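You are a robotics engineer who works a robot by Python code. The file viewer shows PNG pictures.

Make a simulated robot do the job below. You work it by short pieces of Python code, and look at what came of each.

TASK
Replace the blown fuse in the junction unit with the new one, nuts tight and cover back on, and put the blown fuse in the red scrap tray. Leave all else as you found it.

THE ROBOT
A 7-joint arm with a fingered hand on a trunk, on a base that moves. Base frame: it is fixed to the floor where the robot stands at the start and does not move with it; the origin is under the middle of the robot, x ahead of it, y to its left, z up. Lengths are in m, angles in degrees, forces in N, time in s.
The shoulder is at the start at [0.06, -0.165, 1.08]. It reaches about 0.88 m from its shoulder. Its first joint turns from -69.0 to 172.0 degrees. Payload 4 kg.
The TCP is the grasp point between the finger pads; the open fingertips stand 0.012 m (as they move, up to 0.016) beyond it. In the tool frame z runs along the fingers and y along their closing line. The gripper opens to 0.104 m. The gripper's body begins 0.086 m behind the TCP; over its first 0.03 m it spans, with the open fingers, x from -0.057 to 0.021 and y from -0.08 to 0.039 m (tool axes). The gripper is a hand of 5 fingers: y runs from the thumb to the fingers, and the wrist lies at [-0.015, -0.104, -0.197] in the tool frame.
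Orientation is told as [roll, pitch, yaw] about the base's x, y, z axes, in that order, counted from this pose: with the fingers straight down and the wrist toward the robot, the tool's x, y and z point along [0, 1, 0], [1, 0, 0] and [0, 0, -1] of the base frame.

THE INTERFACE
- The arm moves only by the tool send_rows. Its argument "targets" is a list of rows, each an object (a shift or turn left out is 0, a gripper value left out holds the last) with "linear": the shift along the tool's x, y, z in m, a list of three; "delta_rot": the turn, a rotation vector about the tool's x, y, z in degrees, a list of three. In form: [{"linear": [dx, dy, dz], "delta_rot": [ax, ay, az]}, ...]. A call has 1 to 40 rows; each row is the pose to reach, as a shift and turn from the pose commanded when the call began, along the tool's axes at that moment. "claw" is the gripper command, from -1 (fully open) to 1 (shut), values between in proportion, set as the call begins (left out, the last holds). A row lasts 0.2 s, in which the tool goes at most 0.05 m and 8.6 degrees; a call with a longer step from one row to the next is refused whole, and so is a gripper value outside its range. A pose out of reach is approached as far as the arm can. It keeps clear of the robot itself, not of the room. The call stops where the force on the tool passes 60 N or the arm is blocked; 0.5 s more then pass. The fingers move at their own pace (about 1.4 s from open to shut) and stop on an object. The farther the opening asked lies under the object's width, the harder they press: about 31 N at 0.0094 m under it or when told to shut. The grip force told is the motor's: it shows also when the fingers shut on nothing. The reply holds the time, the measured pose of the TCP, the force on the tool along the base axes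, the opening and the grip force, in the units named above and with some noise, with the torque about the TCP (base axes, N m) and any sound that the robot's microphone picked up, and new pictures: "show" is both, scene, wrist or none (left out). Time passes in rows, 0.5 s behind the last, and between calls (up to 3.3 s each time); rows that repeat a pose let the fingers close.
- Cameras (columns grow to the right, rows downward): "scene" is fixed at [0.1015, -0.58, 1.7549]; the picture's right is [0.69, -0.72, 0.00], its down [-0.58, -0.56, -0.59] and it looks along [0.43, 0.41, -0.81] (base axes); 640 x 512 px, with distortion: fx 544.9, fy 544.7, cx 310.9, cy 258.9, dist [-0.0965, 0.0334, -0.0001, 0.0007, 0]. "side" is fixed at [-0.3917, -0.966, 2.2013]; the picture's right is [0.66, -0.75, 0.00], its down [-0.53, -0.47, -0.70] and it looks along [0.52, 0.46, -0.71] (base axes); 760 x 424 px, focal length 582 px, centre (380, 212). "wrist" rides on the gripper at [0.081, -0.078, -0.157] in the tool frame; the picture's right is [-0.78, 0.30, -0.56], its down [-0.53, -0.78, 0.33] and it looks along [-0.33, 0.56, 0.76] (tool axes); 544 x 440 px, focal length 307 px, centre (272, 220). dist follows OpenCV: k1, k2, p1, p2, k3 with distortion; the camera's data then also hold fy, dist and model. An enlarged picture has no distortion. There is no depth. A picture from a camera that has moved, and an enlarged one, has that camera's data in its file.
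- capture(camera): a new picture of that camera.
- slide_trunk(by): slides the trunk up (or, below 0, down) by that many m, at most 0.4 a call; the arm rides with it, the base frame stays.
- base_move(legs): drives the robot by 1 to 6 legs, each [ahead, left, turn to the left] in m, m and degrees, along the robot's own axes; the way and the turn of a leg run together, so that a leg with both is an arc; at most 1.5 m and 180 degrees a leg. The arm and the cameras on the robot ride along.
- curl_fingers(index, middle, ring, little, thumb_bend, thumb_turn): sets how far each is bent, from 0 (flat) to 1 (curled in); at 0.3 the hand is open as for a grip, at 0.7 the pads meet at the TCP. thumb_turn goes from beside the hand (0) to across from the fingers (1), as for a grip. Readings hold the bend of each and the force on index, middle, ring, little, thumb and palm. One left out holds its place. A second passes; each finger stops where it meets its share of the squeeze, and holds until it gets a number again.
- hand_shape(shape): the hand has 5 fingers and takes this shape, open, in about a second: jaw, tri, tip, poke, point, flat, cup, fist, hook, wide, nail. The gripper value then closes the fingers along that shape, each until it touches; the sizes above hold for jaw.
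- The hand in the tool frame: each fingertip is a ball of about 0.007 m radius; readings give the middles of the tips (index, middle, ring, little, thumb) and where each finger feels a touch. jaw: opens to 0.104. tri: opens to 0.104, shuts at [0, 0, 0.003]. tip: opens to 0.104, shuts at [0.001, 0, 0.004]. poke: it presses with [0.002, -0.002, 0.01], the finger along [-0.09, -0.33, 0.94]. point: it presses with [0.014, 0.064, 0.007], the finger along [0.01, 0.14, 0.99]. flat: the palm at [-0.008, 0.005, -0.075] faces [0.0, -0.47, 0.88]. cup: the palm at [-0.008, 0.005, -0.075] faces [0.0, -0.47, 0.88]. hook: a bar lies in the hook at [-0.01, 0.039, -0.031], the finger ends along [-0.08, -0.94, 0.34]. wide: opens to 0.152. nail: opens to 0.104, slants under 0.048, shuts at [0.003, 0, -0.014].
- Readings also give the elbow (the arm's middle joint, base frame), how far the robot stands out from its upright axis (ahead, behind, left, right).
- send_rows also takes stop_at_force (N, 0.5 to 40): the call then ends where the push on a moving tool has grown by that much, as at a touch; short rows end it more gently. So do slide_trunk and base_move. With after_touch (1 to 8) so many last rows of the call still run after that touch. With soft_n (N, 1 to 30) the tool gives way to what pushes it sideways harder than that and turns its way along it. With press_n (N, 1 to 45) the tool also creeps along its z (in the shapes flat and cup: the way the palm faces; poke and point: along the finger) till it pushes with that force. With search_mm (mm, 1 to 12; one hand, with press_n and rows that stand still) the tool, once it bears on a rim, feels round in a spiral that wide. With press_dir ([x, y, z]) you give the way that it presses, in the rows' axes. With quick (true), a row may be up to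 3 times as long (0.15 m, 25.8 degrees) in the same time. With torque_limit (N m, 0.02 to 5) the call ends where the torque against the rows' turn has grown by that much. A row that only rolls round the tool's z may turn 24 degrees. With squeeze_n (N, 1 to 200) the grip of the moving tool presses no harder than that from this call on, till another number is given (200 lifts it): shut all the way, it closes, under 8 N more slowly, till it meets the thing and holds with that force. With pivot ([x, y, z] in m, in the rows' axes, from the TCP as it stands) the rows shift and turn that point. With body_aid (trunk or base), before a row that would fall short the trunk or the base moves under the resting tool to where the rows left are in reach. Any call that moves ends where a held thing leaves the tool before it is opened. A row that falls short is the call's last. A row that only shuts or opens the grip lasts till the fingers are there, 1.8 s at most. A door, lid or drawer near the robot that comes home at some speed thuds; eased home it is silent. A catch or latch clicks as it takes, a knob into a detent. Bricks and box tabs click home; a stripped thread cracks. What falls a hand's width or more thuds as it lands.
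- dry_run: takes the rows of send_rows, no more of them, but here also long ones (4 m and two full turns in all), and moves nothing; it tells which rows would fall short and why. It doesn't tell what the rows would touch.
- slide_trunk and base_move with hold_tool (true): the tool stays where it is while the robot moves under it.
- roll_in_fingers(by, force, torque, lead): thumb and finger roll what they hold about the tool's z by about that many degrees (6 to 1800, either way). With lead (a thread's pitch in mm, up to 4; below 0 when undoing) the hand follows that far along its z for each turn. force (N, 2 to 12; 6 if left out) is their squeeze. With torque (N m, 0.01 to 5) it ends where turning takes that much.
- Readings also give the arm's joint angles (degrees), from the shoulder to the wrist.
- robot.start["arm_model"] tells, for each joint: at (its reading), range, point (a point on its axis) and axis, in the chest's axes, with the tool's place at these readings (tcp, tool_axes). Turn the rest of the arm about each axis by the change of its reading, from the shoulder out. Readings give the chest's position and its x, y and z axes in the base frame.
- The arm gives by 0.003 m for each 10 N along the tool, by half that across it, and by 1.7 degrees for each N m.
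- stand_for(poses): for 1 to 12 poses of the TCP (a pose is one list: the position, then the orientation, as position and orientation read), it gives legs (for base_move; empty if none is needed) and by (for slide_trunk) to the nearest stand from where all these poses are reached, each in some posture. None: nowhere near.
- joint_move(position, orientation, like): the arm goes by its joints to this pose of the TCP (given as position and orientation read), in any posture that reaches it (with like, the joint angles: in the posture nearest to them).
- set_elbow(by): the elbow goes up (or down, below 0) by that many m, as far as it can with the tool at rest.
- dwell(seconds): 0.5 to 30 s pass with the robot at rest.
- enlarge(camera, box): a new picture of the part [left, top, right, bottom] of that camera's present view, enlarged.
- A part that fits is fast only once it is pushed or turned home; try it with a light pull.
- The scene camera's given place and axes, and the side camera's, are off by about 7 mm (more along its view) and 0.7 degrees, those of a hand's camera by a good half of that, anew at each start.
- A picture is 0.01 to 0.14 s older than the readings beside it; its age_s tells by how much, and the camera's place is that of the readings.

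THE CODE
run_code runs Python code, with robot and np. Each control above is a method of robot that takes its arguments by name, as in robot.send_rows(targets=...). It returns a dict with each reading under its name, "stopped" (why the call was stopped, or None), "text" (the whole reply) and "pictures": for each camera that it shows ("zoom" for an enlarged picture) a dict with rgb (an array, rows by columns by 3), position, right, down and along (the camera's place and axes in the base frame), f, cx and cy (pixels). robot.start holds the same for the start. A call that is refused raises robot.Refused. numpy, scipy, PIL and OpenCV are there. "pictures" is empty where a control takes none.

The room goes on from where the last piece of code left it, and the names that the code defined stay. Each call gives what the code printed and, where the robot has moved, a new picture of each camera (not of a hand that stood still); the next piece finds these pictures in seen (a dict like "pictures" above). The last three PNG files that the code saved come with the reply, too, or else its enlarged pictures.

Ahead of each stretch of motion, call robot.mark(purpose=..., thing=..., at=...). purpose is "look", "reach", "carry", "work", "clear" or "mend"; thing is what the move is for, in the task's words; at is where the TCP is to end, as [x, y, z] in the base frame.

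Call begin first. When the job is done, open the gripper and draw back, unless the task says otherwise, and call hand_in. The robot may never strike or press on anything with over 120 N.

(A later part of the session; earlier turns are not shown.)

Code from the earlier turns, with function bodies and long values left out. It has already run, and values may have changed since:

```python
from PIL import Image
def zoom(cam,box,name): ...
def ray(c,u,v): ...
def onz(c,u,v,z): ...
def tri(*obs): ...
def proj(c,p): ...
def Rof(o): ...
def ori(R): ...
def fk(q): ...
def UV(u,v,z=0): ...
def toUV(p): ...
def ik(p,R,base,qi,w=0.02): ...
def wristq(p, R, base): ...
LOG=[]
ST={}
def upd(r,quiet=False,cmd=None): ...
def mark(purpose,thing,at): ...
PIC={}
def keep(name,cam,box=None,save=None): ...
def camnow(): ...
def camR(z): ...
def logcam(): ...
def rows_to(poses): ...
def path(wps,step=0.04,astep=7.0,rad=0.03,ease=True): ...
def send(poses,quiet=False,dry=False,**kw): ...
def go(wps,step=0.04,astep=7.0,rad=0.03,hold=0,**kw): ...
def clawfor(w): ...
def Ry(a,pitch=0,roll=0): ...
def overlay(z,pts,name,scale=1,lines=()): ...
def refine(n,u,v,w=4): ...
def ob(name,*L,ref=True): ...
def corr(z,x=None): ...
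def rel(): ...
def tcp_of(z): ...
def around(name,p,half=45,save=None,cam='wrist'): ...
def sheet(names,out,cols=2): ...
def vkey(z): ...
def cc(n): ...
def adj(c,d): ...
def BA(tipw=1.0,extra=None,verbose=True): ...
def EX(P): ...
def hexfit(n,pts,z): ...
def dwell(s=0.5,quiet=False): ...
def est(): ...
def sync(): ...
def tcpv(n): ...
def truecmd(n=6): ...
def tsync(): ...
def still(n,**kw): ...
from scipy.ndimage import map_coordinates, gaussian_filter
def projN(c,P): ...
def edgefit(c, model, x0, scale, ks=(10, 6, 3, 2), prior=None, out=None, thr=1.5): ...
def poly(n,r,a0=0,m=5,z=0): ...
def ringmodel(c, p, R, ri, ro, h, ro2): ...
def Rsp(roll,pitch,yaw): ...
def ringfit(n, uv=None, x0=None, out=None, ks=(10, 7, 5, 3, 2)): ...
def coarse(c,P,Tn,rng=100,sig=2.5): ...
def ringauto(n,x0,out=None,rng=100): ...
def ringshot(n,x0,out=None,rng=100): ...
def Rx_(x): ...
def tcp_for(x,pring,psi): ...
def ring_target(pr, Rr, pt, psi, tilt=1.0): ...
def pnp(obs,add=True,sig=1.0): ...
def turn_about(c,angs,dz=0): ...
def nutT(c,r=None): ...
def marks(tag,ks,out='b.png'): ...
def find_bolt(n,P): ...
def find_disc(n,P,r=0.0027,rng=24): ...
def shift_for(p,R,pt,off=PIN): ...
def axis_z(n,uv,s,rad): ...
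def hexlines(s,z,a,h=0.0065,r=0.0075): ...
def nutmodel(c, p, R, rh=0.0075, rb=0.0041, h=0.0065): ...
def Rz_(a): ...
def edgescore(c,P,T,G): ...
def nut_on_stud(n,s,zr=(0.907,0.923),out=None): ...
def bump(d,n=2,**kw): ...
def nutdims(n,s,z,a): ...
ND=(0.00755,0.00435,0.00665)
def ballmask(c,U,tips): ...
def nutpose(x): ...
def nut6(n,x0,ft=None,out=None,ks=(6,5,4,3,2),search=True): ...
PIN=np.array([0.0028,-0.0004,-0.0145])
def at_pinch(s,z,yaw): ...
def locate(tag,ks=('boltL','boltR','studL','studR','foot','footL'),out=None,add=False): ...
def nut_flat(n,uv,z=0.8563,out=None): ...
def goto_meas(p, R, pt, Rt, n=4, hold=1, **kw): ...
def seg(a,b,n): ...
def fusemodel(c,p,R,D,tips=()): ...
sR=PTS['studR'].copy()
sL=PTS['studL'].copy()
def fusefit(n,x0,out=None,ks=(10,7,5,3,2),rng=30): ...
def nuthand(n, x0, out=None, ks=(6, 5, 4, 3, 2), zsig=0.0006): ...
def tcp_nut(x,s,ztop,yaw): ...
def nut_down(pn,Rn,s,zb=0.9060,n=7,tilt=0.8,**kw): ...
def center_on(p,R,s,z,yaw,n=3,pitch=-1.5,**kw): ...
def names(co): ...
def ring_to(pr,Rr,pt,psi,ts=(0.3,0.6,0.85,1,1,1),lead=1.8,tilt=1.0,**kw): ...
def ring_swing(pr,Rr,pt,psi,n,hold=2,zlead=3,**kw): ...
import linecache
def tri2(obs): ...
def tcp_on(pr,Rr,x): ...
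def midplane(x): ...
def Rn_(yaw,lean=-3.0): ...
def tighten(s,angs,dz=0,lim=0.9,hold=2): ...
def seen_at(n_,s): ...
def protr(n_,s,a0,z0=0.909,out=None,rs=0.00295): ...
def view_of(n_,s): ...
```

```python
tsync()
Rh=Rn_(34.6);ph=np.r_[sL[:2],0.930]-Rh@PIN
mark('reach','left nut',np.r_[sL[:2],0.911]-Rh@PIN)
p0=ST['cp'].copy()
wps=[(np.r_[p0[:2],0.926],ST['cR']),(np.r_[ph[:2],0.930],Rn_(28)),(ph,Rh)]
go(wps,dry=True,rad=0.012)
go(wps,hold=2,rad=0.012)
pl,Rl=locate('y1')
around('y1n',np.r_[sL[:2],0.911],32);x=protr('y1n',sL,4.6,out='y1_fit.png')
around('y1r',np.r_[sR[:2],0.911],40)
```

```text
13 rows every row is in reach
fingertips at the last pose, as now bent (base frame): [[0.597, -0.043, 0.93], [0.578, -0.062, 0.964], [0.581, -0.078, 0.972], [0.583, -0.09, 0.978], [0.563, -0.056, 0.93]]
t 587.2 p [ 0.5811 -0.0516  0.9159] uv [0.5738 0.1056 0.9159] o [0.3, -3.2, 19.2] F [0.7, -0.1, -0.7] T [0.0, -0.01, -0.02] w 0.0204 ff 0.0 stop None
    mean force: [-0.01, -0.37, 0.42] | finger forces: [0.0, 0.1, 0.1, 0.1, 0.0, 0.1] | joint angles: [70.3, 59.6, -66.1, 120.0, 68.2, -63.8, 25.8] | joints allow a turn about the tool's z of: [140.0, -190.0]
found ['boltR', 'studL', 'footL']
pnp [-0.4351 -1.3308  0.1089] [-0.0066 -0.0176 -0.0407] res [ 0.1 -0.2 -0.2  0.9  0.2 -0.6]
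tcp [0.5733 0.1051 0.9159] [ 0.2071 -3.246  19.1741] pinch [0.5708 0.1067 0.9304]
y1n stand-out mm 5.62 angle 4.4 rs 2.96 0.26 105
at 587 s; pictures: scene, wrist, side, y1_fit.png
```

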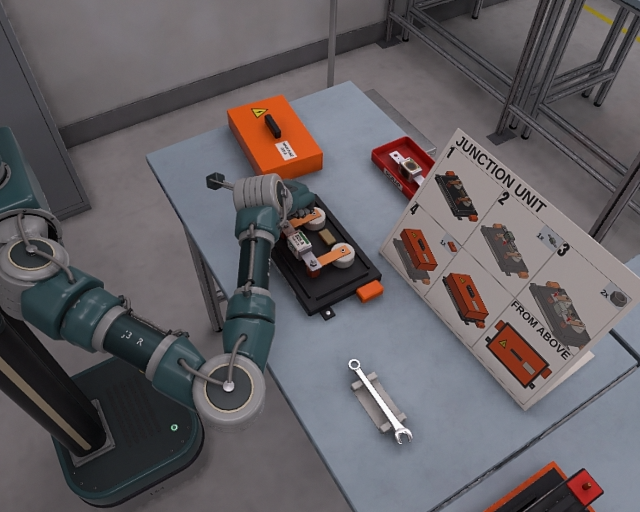

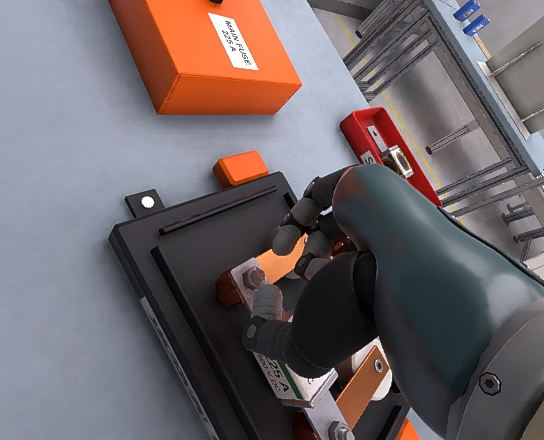

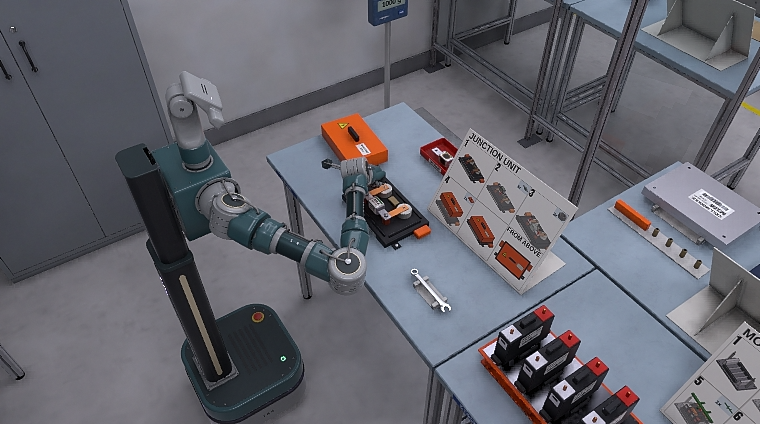

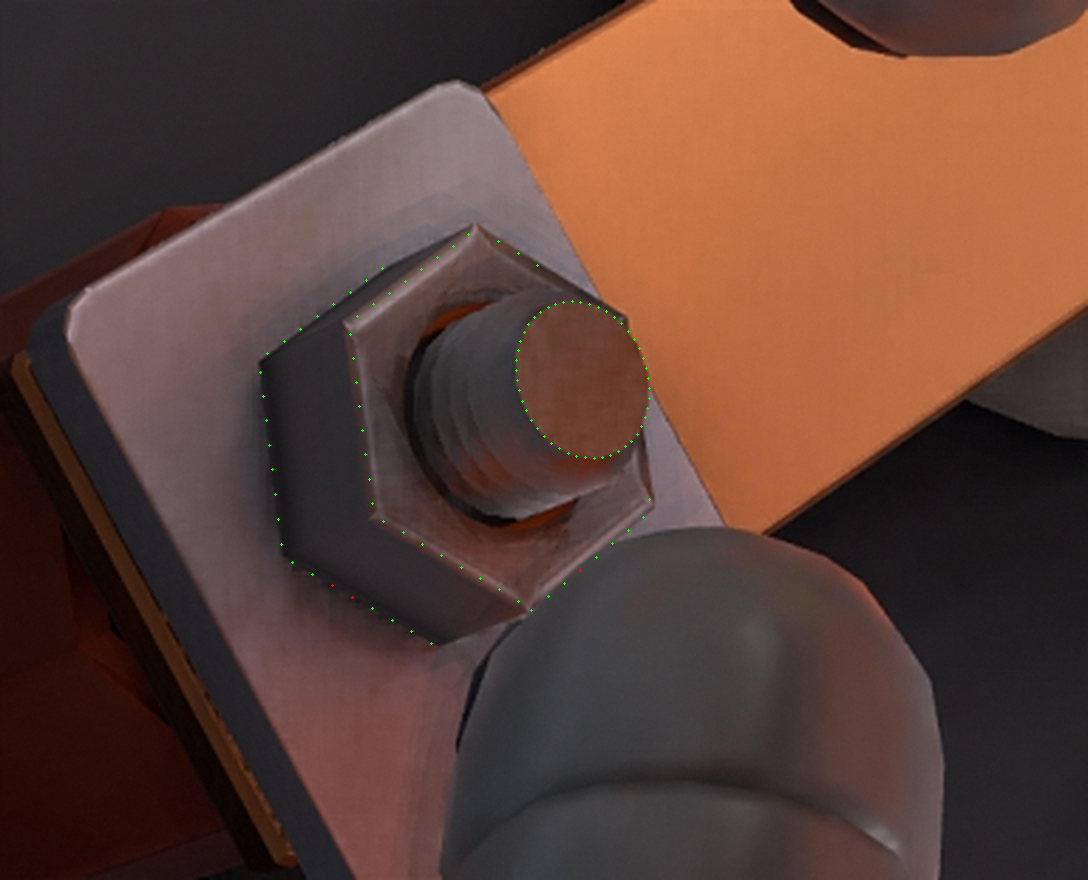

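```python
import re
for k_,v_ in linecache.cache.items():
    if len(v_)==4 and k_.startswith('code'):
        for ln in v_[2]:
            if "keep('s_nutR'" in ln and 'linecache' not in ln and ' in ln' not in ln: print(k_,ln);BOXR=eval(re.search(r"keep\('s_nutR','scene',(\[.*?\])",ln).group(1));BOXL=eval(re.search(r"keep\('s_nutL','scene',(\[.*?\])",ln).group(1)) if "s_nutL" in ln else None
keep('s_nutR2','scene',BOXR)
protr('s_nutR',sR,6);protr('s_nutR2',sR,2.3)
S=Image.new('RGB',(1280,512));S.paste(Image.fromarray(PIC['s_nutR']['rgb']),(0,0));S.paste(Image.fromarray(PIC['s_nutR2']['rgb']),(640,0));S.save('cmpR.png')
Rh=Rn_(34.6);pt=np.r_[sL[:2],0.9114]-Rh@PIN+(UV(-0.0006,0,0)-UV(0,0,0))
r=goto_meas(pl,Rl,pt,Rh,n=5,hold=2,stop_at_force=2.5)
if r['stopped']: tsync()
pl,Rl=locate('y2')
around('y2n',np.r_[sL[:2],0.911],32);x=protr('y2n',sL,4.6,out='y2_fit.png')
```

```text
code20 keep('s_nutL','scene',[268,207,321,249],'a.png');keep('s_nutR','scene',[287,240,340,282],'b.png');keep('s_base','scene',[235,180,395,330],'c.png')

s_nutR stand-out mm 5.636 angle 6.1 rs 2.93 0.24 105
s_nutR2 stand-out mm 5.759 angle 3.1 rs 2.95 0.23 109
t 588.9 p [ 0.5819 -0.0507  0.8967] uv [0.5743 0.1066 0.8967] o [0.3, -3.0, 19.0] F [-0.5, 0.5, -0.6] T [0.0, 0.02, 0.03] w 0.0204 ff 0.0 stop None
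    mean force: [-0.05, -0.13, 0.42] | finger forces: [0.0, 0.0, 0.0, 0.1, 0.0, 0.0] | joint angles: [67.9, 59.4, -67.1, 119.8, 65.5, -61.9, 26.2] | joints allow a turn about the tool's z of: [140.0, -190.0]
found ['studL', 'footL']
pnp [-0.6265 -1.263  -0.215 ] [-0.0158  0.0179 -0.0435] res [-0.1  0.3  0.1 -0.1]
tcp [0.5739 0.107  0.8959] [ 0.3662 -3.1767 19.0705] pinch [0.5713 0.1085 0.9103]
y2n stand-out mm 5.639 angle 4.7 rs 2.95 0.24 102
at 589 s; pictures: scene, wrist, side, cmpR.png, y2_fit.png
```

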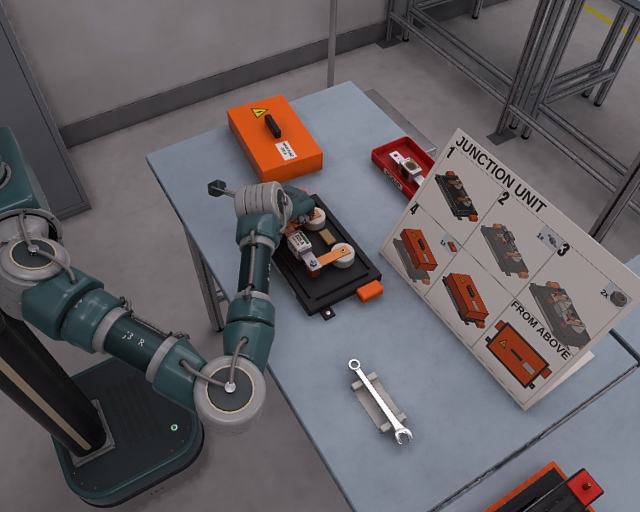

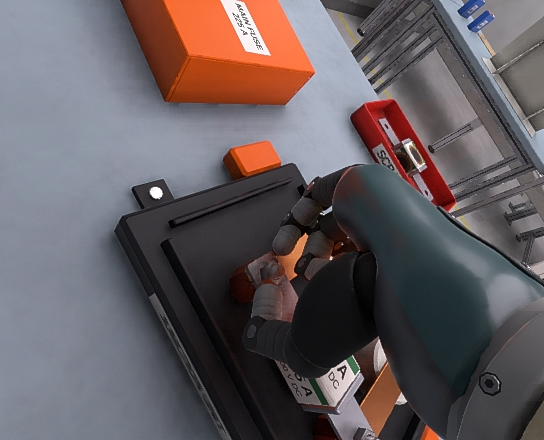

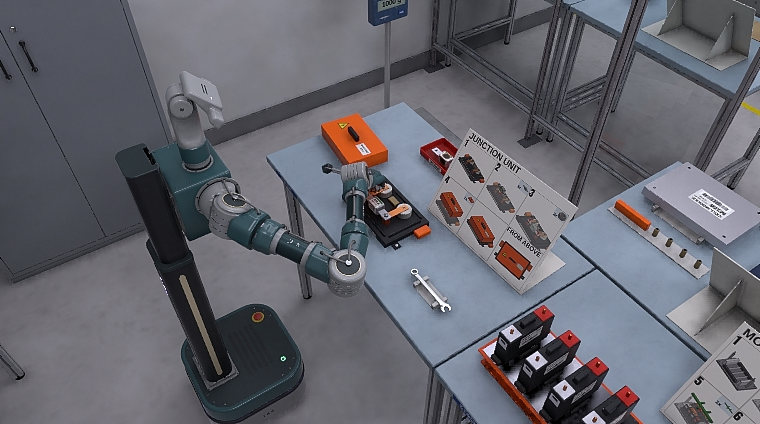

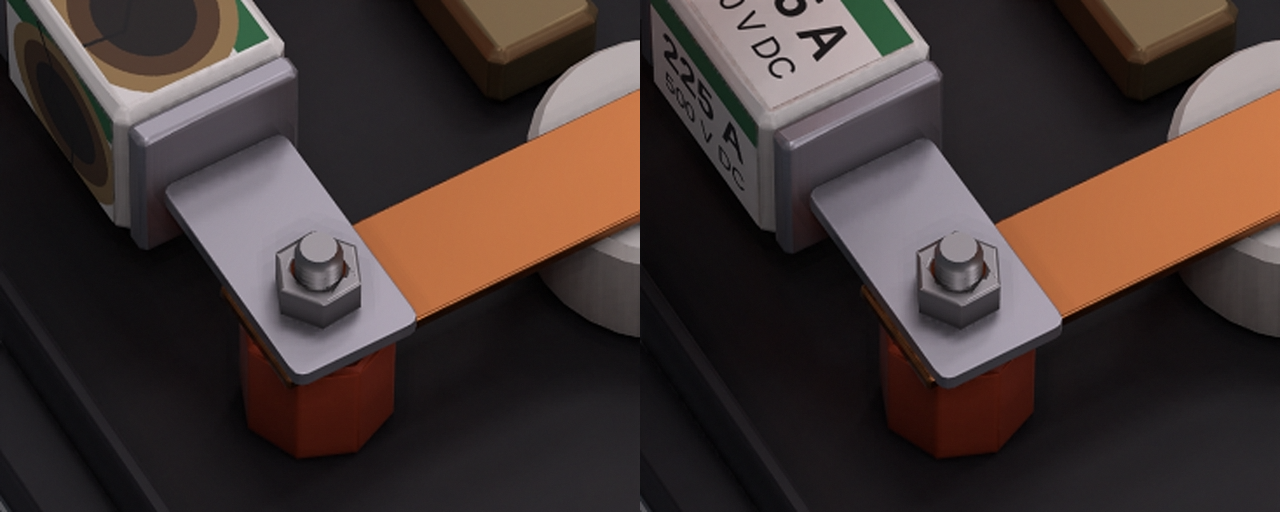

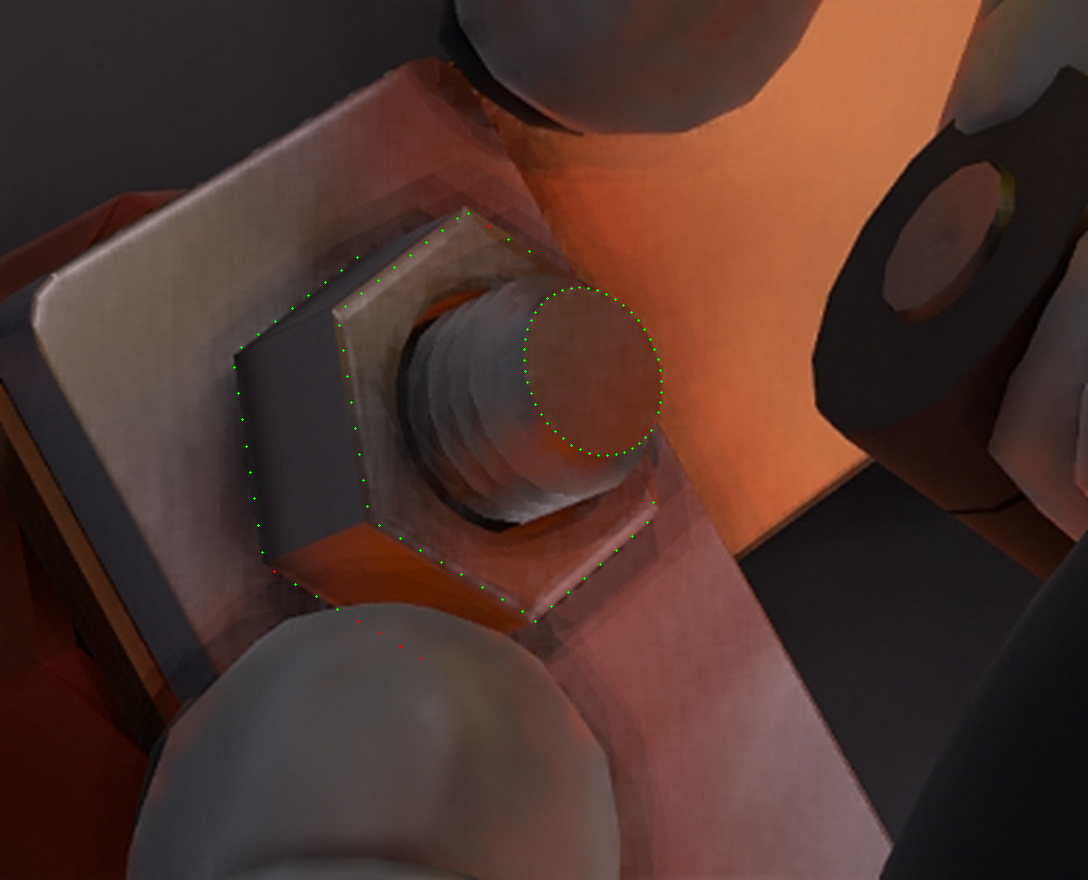

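```python
mark('work','left nut',pt)
dd=np.r_[sL[:2],0.9108]-(pl+Rl@PIN)
send([(ST['cp']+dd,ST['cR'])])
r=still(1,claw=1,squeeze_n=200)
r=still(4)
keep('y3n','wrist',[226,220,336,309],save='y3n.png')
r=tighten(sL,list(-3.5*np.arange(1,13)),dz=-0.0015,lim=0.45)
keep('y4n','wrist',[226,220,336,309],save='y4n.png')
```

```text
t 589.6 p [ 0.5809 -0.0505  0.8976] uv [0.5733 0.1066 0.8976] o [0.3, -3.1, 19.1] F [0.4, 0.0, 0.4] T [-0.01, -0.03, 0.0] w 0.0204 ff 0.1 stop None
    finger forces: [0.1, 0.0, 0.0, 0.0, 0.1, 0.1] | joint angles: [68.1, 59.5, -67.0, 119.8, 65.7, -61.9, 26.1] | joints allow a turn about the tool's z of: [140.0, -190.0]
t 590.9 p [ 0.5814 -0.0506  0.8979] uv [0.5738 0.1066 0.8979] o [0.2, -3.1, 19.1] F [3.1, 0.6, 0.7] T [-0.02, 0.02, -0.01] w 0.0077 ff 9.0 stop None
    mean force: [1.0, 0.24, 0.51] | finger forces: [6.3, 0.1, 0.0, 0.1, 4.5, 0.1] | touch: [[0.0004, 0.005, -0.0076], -, -, -, [-0.0003, -0.0081, -0.009]] | joint angles: [68.1, 59.4, -66.9, 119.7, 65.8, -62.0, 26.1] | joints allow a turn about the tool's z of: [140.0, -190.0]
t 592.2 p [ 0.581  -0.049   0.8989] uv [0.573  0.108  0.8989] o [0.2, -3.3, 19.3] F [0.4, 3.2, 2.8] T [-0.01, 0.01, 0.03] w 0.0065 ff 19.0 stop None
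    mean force: [2.05, 0.39, 1.82] | finger forces: [17.8, 0.0, 0.0, 0.0, 16.2, 0.0] | touch: [[0.0014, 0.0049, -0.0084], -, -, -, [-0.0005, -0.0076, -0.0076]] | joint angles: [68.1, 59.4, -66.9, 119.9, 65.8, -62.0, 26.2] | joints allow a turn about the tool's z of: [140.0, -190.0]
t 595.1 p [ 0.5819 -0.0494  0.899 ] uv [0.5739 0.1079 0.899 ] o [0.0, -3.1, -22.2] F [6.9, 3.1, 4.6] T [-0.05, 0.05, 0.22] w 0.0055 ff 31.2 stop None
    mean force: [6.37, 2.61, 4.93] | finger forces: [31.6, 0.1, 0.0, 0.1, 26.6, 0.0] | touch: [[-0.0012, 0.0045, -0.0074], -, -, -, [0.0022, -0.0079, -0.0079]] | joint angles: [68.2, 49.2, -68.5, 125.7, 41.6, -92.5, 74.6] | joints allow a turn about the tool's z of: [90.0, -240.0]
[0.0029, 0.0102, -0.012] [0.0013, -0.0119, -0.015] nut torque [-0.0029 -0.0688  0.2294]
at 595 s; pictures: scene, wrist, side, y3n.png, y4n.png
```

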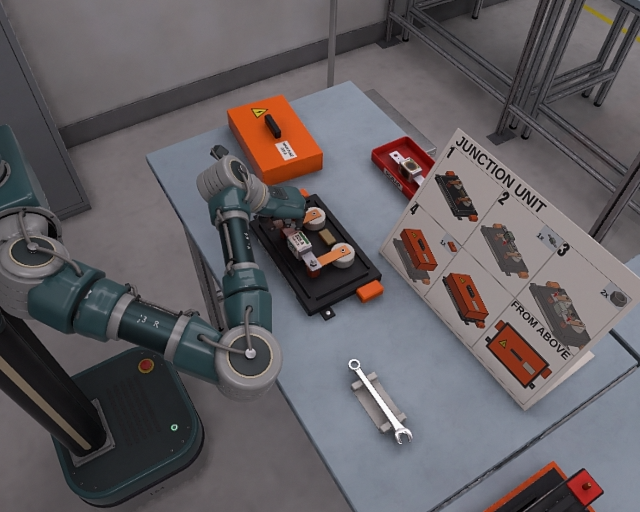

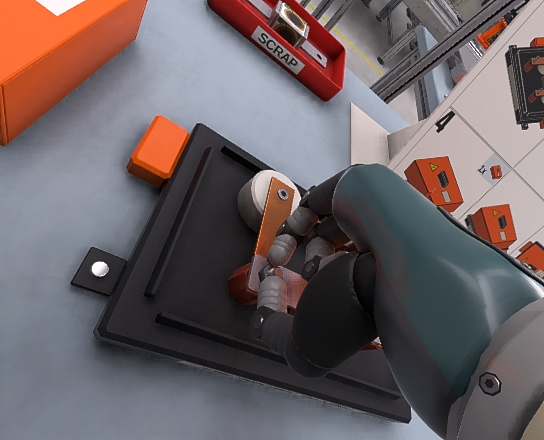

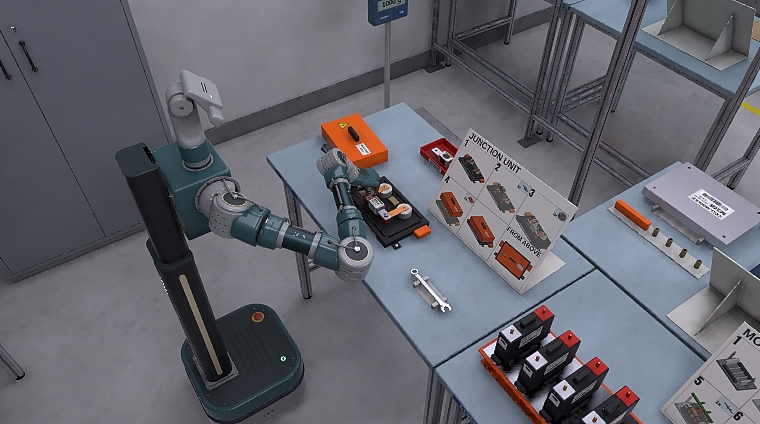

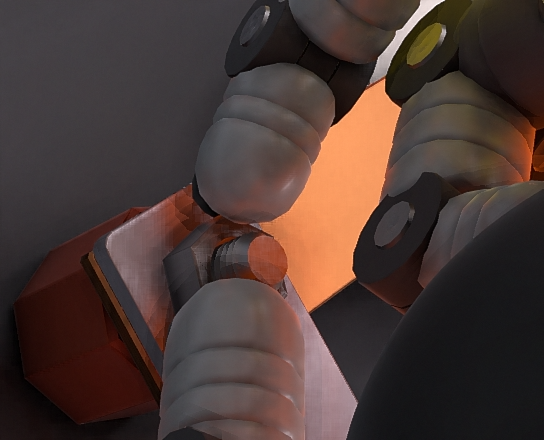

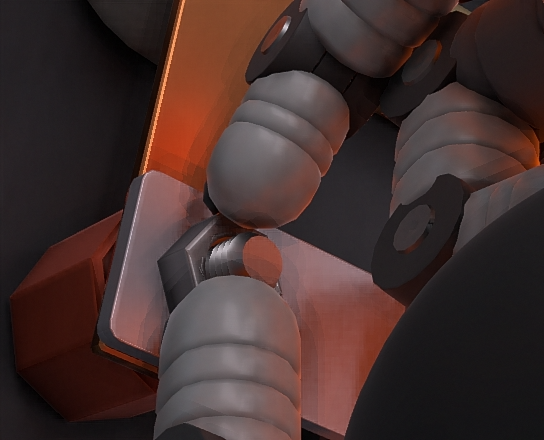

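```python
r=still(1,claw=clawfor(0.020))
pl,Rl=locate('y5',ks=('boltL','studL','footL'))
around('y5n',np.r_[sL[:2],0.911],32);x=nut_on_stud('y5n',sL,zr=(0.908,0.910));print(view_of('y5n',sL));x=protr('y5n',sL,x[1],out='y5_fit.png')
```

```text
t 597.9 p [ 0.5821 -0.0489  0.8991] uv [0.574  0.1084 0.8991] o [0.3, -2.8, -21.5] F [-0.1, 0.9, -0.5] T [0.02, 0.04, -0.03] w 0.0195 ff 0.1 stop None
    mean force: [0.3, 0.23, -0.19] | finger forces: [0.1, 0.0, 0.0, 0.0, 0.0, 0.1] | joint angles: [68.2, 49.1, -68.3, 125.3, 42.1, -92.1, 73.9] | joints allow a turn about the tool's z of: [110.0, -240.0]
found ['boltL', 'studL']
pnp [-0.6082  0.4398 -0.0008] [0.0244 0.0211 0.03  ] res [-0.5 -0.5  0.3  0.4]
tcp [0.5731 0.1075 0.8996] [  0.2374  -2.7625 -21.4669] pinch [0.5722 0.1103 0.9141]
y5n nut top 0.9092 angle 26.8 0.39 68
(39, 130, np.float64(14.1))
y5n stand-out mm 5.685 angle 30.6 rs 2.96 0.2 92
at 598 s; pictures: scene, wrist, side, y5_fit.png
```

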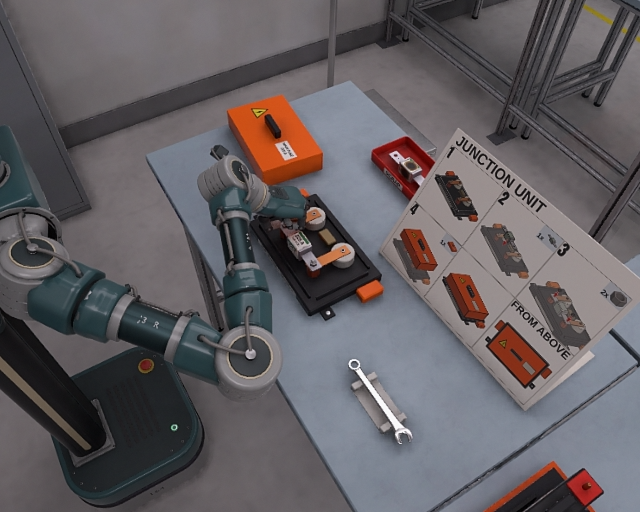

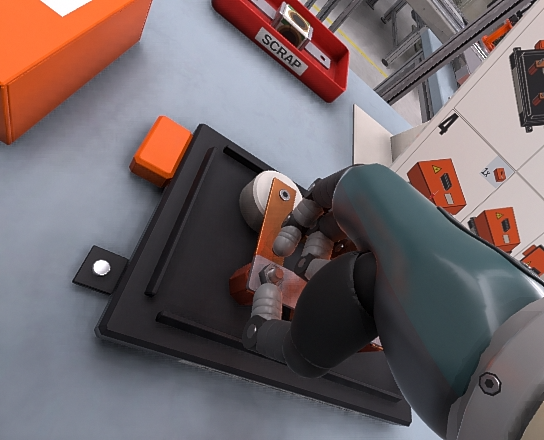

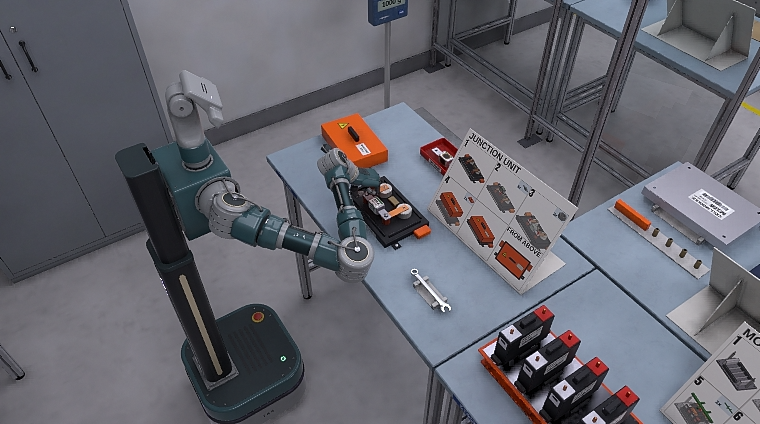

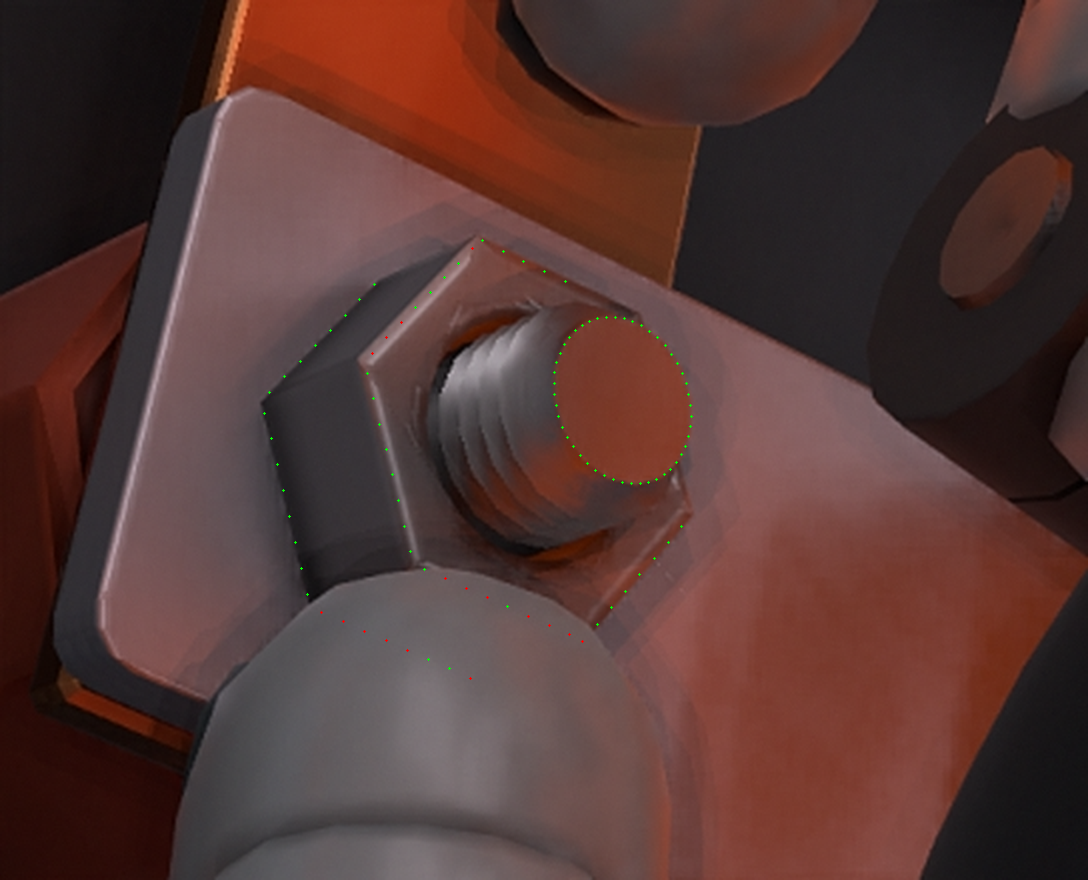

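```python
for l in LOG:
    if 70<l['clock']<285:
        t=l['text'].split('\n')
        ex=[x for x in t if x.split(':')[0] in('fingers rolled','strokes','stopped','touch','mean force')]
        if 'fingers rolled' in l['text']: print(l['clock'],toUV(l['position']),l['orientation'],'T',l['torque'],ex)
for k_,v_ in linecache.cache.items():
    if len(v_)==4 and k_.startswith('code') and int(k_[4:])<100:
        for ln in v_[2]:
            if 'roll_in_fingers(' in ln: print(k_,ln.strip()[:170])
for n_ in ('w57studL','w58studL','w59studL','w60studL','w61studL','w62studL','w63studL','w38studR','w39studR','w40studR','w41studR'):
    s_=sL if n_.endswith('L') else sR
    try: nut_on_stud(n_,s_)
    except Exception as e: print(n_,'fail')
```

```text
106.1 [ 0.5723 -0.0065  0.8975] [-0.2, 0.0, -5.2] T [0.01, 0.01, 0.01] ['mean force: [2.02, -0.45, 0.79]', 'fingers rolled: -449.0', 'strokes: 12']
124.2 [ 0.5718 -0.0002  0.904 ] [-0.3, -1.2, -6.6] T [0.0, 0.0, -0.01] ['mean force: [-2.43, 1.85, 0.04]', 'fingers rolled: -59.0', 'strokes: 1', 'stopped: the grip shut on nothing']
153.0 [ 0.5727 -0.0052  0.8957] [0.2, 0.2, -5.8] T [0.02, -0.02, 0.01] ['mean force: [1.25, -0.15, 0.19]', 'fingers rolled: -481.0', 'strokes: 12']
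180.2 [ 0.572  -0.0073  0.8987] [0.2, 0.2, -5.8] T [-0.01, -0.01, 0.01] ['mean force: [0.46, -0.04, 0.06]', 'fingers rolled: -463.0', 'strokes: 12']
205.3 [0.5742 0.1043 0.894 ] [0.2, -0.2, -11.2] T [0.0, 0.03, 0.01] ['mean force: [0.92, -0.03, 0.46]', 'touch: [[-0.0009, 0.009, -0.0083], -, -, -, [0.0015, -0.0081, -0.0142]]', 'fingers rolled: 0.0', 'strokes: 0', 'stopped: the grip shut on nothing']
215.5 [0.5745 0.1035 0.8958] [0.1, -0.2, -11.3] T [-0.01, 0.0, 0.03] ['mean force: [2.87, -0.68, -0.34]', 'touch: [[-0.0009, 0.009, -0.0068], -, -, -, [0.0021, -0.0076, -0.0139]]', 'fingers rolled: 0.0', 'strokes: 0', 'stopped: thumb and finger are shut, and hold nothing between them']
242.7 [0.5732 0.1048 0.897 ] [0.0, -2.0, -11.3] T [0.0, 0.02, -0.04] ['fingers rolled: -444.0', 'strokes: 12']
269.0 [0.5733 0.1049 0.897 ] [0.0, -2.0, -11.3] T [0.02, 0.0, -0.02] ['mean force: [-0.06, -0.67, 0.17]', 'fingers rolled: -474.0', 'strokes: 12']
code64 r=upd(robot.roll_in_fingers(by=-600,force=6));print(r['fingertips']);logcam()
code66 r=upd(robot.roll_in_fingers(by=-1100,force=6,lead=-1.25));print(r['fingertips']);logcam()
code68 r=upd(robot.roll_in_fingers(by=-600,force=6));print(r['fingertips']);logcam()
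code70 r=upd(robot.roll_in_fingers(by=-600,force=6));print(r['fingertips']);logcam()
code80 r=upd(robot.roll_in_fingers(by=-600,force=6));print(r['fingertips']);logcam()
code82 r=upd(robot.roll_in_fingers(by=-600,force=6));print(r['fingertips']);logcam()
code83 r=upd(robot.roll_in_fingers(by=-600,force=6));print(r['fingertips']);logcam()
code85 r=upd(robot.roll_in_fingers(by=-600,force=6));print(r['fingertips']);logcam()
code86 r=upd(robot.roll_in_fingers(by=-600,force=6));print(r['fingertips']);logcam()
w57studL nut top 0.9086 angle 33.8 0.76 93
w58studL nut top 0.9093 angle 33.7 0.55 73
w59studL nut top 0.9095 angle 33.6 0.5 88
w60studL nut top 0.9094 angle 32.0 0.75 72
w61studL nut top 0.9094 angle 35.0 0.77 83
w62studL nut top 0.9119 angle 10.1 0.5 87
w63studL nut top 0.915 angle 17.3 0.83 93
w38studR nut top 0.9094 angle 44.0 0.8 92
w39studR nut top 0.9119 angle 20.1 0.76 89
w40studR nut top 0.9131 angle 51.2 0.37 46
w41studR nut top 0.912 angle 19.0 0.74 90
at 598 s; pictures: none, as the robot has not moved
```

```python
for n_,s_,a,z in (('w59studL',sL,33.6,0.9093),('w61studL',sL,35,0.9093),('w62studL',sL,10,0.9119),('w62m',sL,10,0.9119),('w38studR',sR,43.6,0.9093),('w39studR',sR,20,0.9119),('w39m',sR,20,0.9119),('w41studR',sR,19,0.9119),('w85m',sR,44.9,0.9118),('rr2',sR,41,0.9093),('nl7n',sL,38,0.9115),('nl8studL',sL,35,0.9092)):
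    print(view_of(n_,s_),end=' ');protr(n_,s_,a,z0=z)
```

```text
(38, 139, np.float64(10.2)) w59studL stand-out mm 5.493 angle 33.9 rs 2.96 0.24 101
(39, 141, np.float64(10.0)) w61studL stand-out mm 5.642 angle 34.1 rs 2.96 0.26 106
(39, 141, np.float64(10.0)) w62studL stand-out mm 3.239 angle 10.1 rs 2.98 0.24 98
(39, 141, np.float64(8.4)) w62m stand-out mm 3.243 angle 10.3 rs 2.97 0.18 98
(38, 145, np.float64(10.0)) w38studR stand-out mm 5.536 angle 43.7 rs 2.95 0.25 108
(38, 145, np.float64(10.1)) w39studR stand-out mm 3.095 angle 21.4 rs 2.95 0.24 100
(38, 145, np.float64(8.4)) w39m stand-out mm 3.103 angle 21.1 rs 2.94 0.23 110
(39, 142, np.float64(9.6)) w41studR stand-out mm 2.954 angle 18.5 rs 2.96 0.23 101
(39, 146, np.float64(8.4)) w85m stand-out mm 3.204 angle 43.8 rs 2.97 0.4 100
(39, 146, np.float64(8.4)) rr2 stand-out mm 5.673 angle 40.5 rs 2.97 0.26 96
(39, 140, np.float64(8.3)) nl7n stand-out mm 3.308 angle 37.8 rs 2.97 0.25 97
(39, 141, np.float64(9.9)) nl8studL stand-out mm 5.626 angle 34.4 rs 2.97 0.26 95
at 598 s; pictures: none, as the robot has not moved
```

```python
tsync()
dd=np.r_[sL[:2],0.9110]+(UV(0,0.0005,0)-UV(0,0,0))-(pl+Rl@PIN);print(toUV(dd))
send(turn_about(sL,list(-3.0*np.arange(1,11))),dry=True)
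```

```text
[-0.0007 -0.0023 -0.0031]
10 rows every row is in reach
fingertips at the last pose, as now bent (base frame): [[0.589, -0.063, 0.91], [0.567, -0.052, 0.944], [0.552, -0.059, 0.951], [0.542, -0.065, 0.957], [0.568, -0.035, 0.91]]
at 598 s; pictures: scene, wrist, side
```

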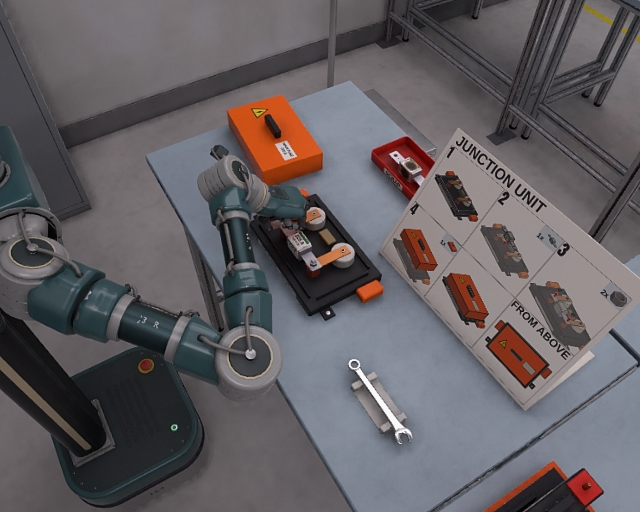

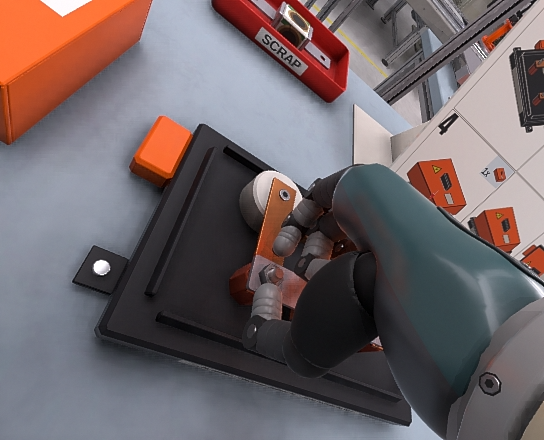

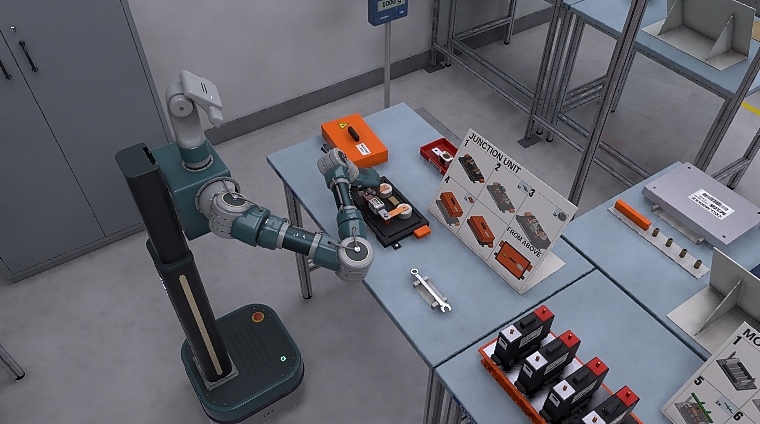

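```python
send([(ST['cp']+dd*[1,1,0.85],ST['cR'])]*2)
r=still(1,claw=1,squeeze_n=200)
r=still(4)
r=tighten(sL,list(-2.9*np.arange(1,11)),dz=-0.001,lim=0.45)
keep('y6n','wrist',[226,220,336,309],save='y6n.png')
```

```text
t 598.6 p [ 0.5793 -0.0534  0.8933] uv [0.5725 0.1034 0.8933] o [0.4, -2.8, -22.8] F [1.2, -0.6, 1.4] T [-0.03, -0.04, 0.05] w 0.0195 ff 0.1 stop None
    finger forces: [1.6, 0.0, 0.0, 0.0, 0.0, 0.0] | touch: [[0.0007, 0.0131, -0.0068], -, -, -, -] | joint angles: [67.4, 49.8, -68.4, 125.8, 41.3, -92.2, 75.0] | joints allow a turn about the tool's z of: [90.0, -240.0]
t 600.0 p [ 0.5769 -0.0532  0.8946] uv [0.5701 0.1029 0.8946] o [0.4, -2.6, -22.7] F [-2.7, -0.1, 3.1] T [0.05, 0.05, 0.08] w 0.0123 ff 31.3 stop stopped in row 1: the held thing left the tool; the commanded pose is now the measured one
    mean force: [0.66, -0.21, 2.11] | finger forces: [25.5, 0.0, 0.0, 0.1, 27.6, 0.0] | touch: [[0.004, 0.0073, -0.009], -, -, -, [0.0071, -0.0098, -0.0075]] | joint angles: [67.4, 49.8, -68.4, 125.7, 41.6, -92.1, 74.8] | joints allow a turn about the tool's z of: [90.0, -240.0] | stopped in row 1: the held thing left the tool; the commanded pose is now the measured one
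t 601.0 p [ 0.577  -0.0532  0.8946] uv [0.5702 0.1029 0.8946] o [0.3, -2.6, -22.5] F [-2.9, 0.4, 3.3] T [0.04, 0.02, 0.11] w 0.012 ff 30.6 stop None
    mean force: [-2.91, -0.31, 3.53] | finger forces: [25.4, 0.1, 0.0, 0.0, 27.6, 0.0] | touch: [[0.0034, 0.0075, -0.0091], -, -, -, [0.0067, -0.0088, -0.0067]] | joint angles: [67.4, 49.8, -68.3, 125.7, 41.7, -92.1, 74.7] | joints allow a turn about the tool's z of: [90.0, -240.0]
t 603.5 p [ 0.5718 -0.0532  0.8953] uv [0.5652 0.1015 0.8953] o [0.2, -2.7, -51.8] F [-10.6, -4.4, 4.6] T [0.05, -0.03, 0.08] w 0.0109 ff 31.1 stop None
    mean force: [-9.93, -3.57, 4.73] | finger forces: [23.0, 0.0, 0.1, 0.1, 30.1, 0.1] | touch: [[0.0069, 0.0086, -0.0075], -, -, -, [0.0051, -0.0106, -0.0088]] | joint angles: [71.8, 39.7, -73.3, 121.2, 40.7, -114.5, 102.5] | joints allow a turn about the tool's z of: [70.0, -270.0]
[0.003, 0.011, -0.0138] [0.0002, -0.0136, -0.0153] nut torque [-0.0537  0.21    0.0706]
at 604 s; pictures: scene, wrist, side, y6n.png
```

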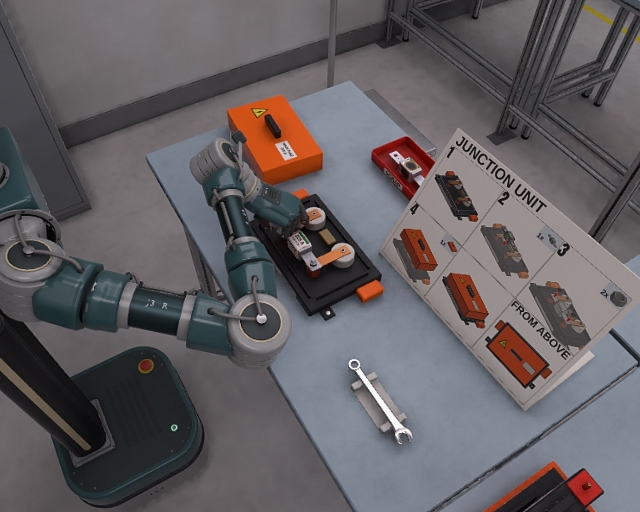

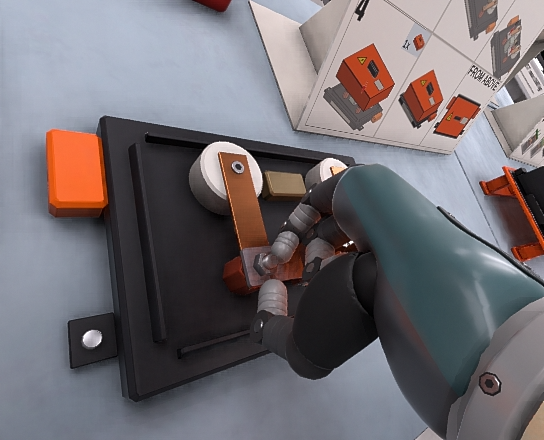

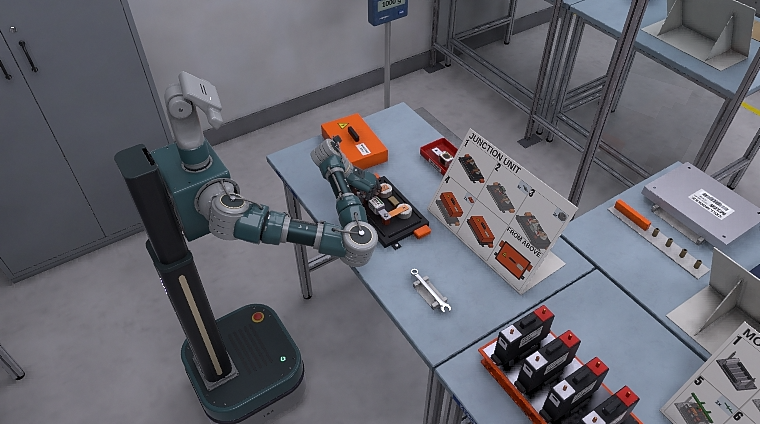

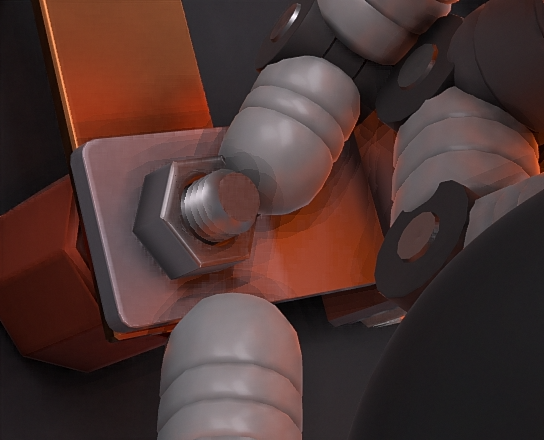

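```python
mark('mend','left nut',np.r_[sL[:2],0.897])
r=still(1,claw=clawfor(0.022))
r=still(2)
pl,Rl=locate('y7',ks=('boltL','studL','footL'))
around('y7n',np.r_[sL[:2],0.911],32);x=nut_on_stud('y7n',sL,zr=(0.908,0.910));x=protr('y7n',sL,x[1],out='y7_fit.png')
print(toUV(ST['cp']),toUV(truecmd(8)[0]))
keep('y7s','scene',[268,207,340,282],save='y7s.png')
```

```text
t 606.1 p [ 0.5719 -0.0534  0.8948] uv [0.5654 0.1014 0.8948] o [0.4, -2.8, -51.9] F [-0.7, 0.7, 1.1] T [-0.01, -0.01, -0.01] w 0.0222 ff 0.0 stop None
    mean force: [-1.57, -0.88, 1.12] | finger forces: [1.5, 0.0, 0.0, 0.0, 0.0, 0.0] | touch: [[0.0074, 0.013, -0.0061], -, -, -, -] | joint angles: [71.6, 40.1, -73.2, 121.8, 40.5, -114.4, 102.6] | joints allow a turn about the tool's z of: [70.0, -270.0]
t 606.8 p [ 0.5721 -0.0534  0.8949] uv [0.5656 0.1014 0.8949] o [0.4, -2.8, -51.9] F [0.5, 0.0, 3.2] T [-0.03, -0.05, 0.03] w 0.022 ff 0.0 stop None
    mean force: [-0.27, 0.8, 1.89] | finger forces: [2.0, 0.1, 0.0, 0.0, 0.0, 0.1] | touch: [[0.0055, 0.0142, -0.0067], -, -, -, -] | joint angles: [71.6, 40.1, -73.2, 121.8, 40.5, -114.4, 102.6] | joints allow a turn about the tool's z of: [70.0, -270.0]
found ['boltL', 'studL']
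pnp [-0.7919 -0.2455  0.1465] [-0.0063  0.0415 -0.0007] res [-0.3  0.2  0.4 -0. ]
tcp [0.5658 0.1014 0.8943] [  0.4994  -2.8116 -51.7885] pinch [0.5665 0.1042 0.9088]
y7n nut top 0.9091 angle 30.3 0.38 84
y7n stand-out mm 5.626 angle 30.9 rs 2.97 0.25 100
[0.5681 0.1042 0.8936] [0.5687 0.1043 0.8925]
at 607 s; pictures: scene, wrist, side, y7_fit.png, y7s.png
```

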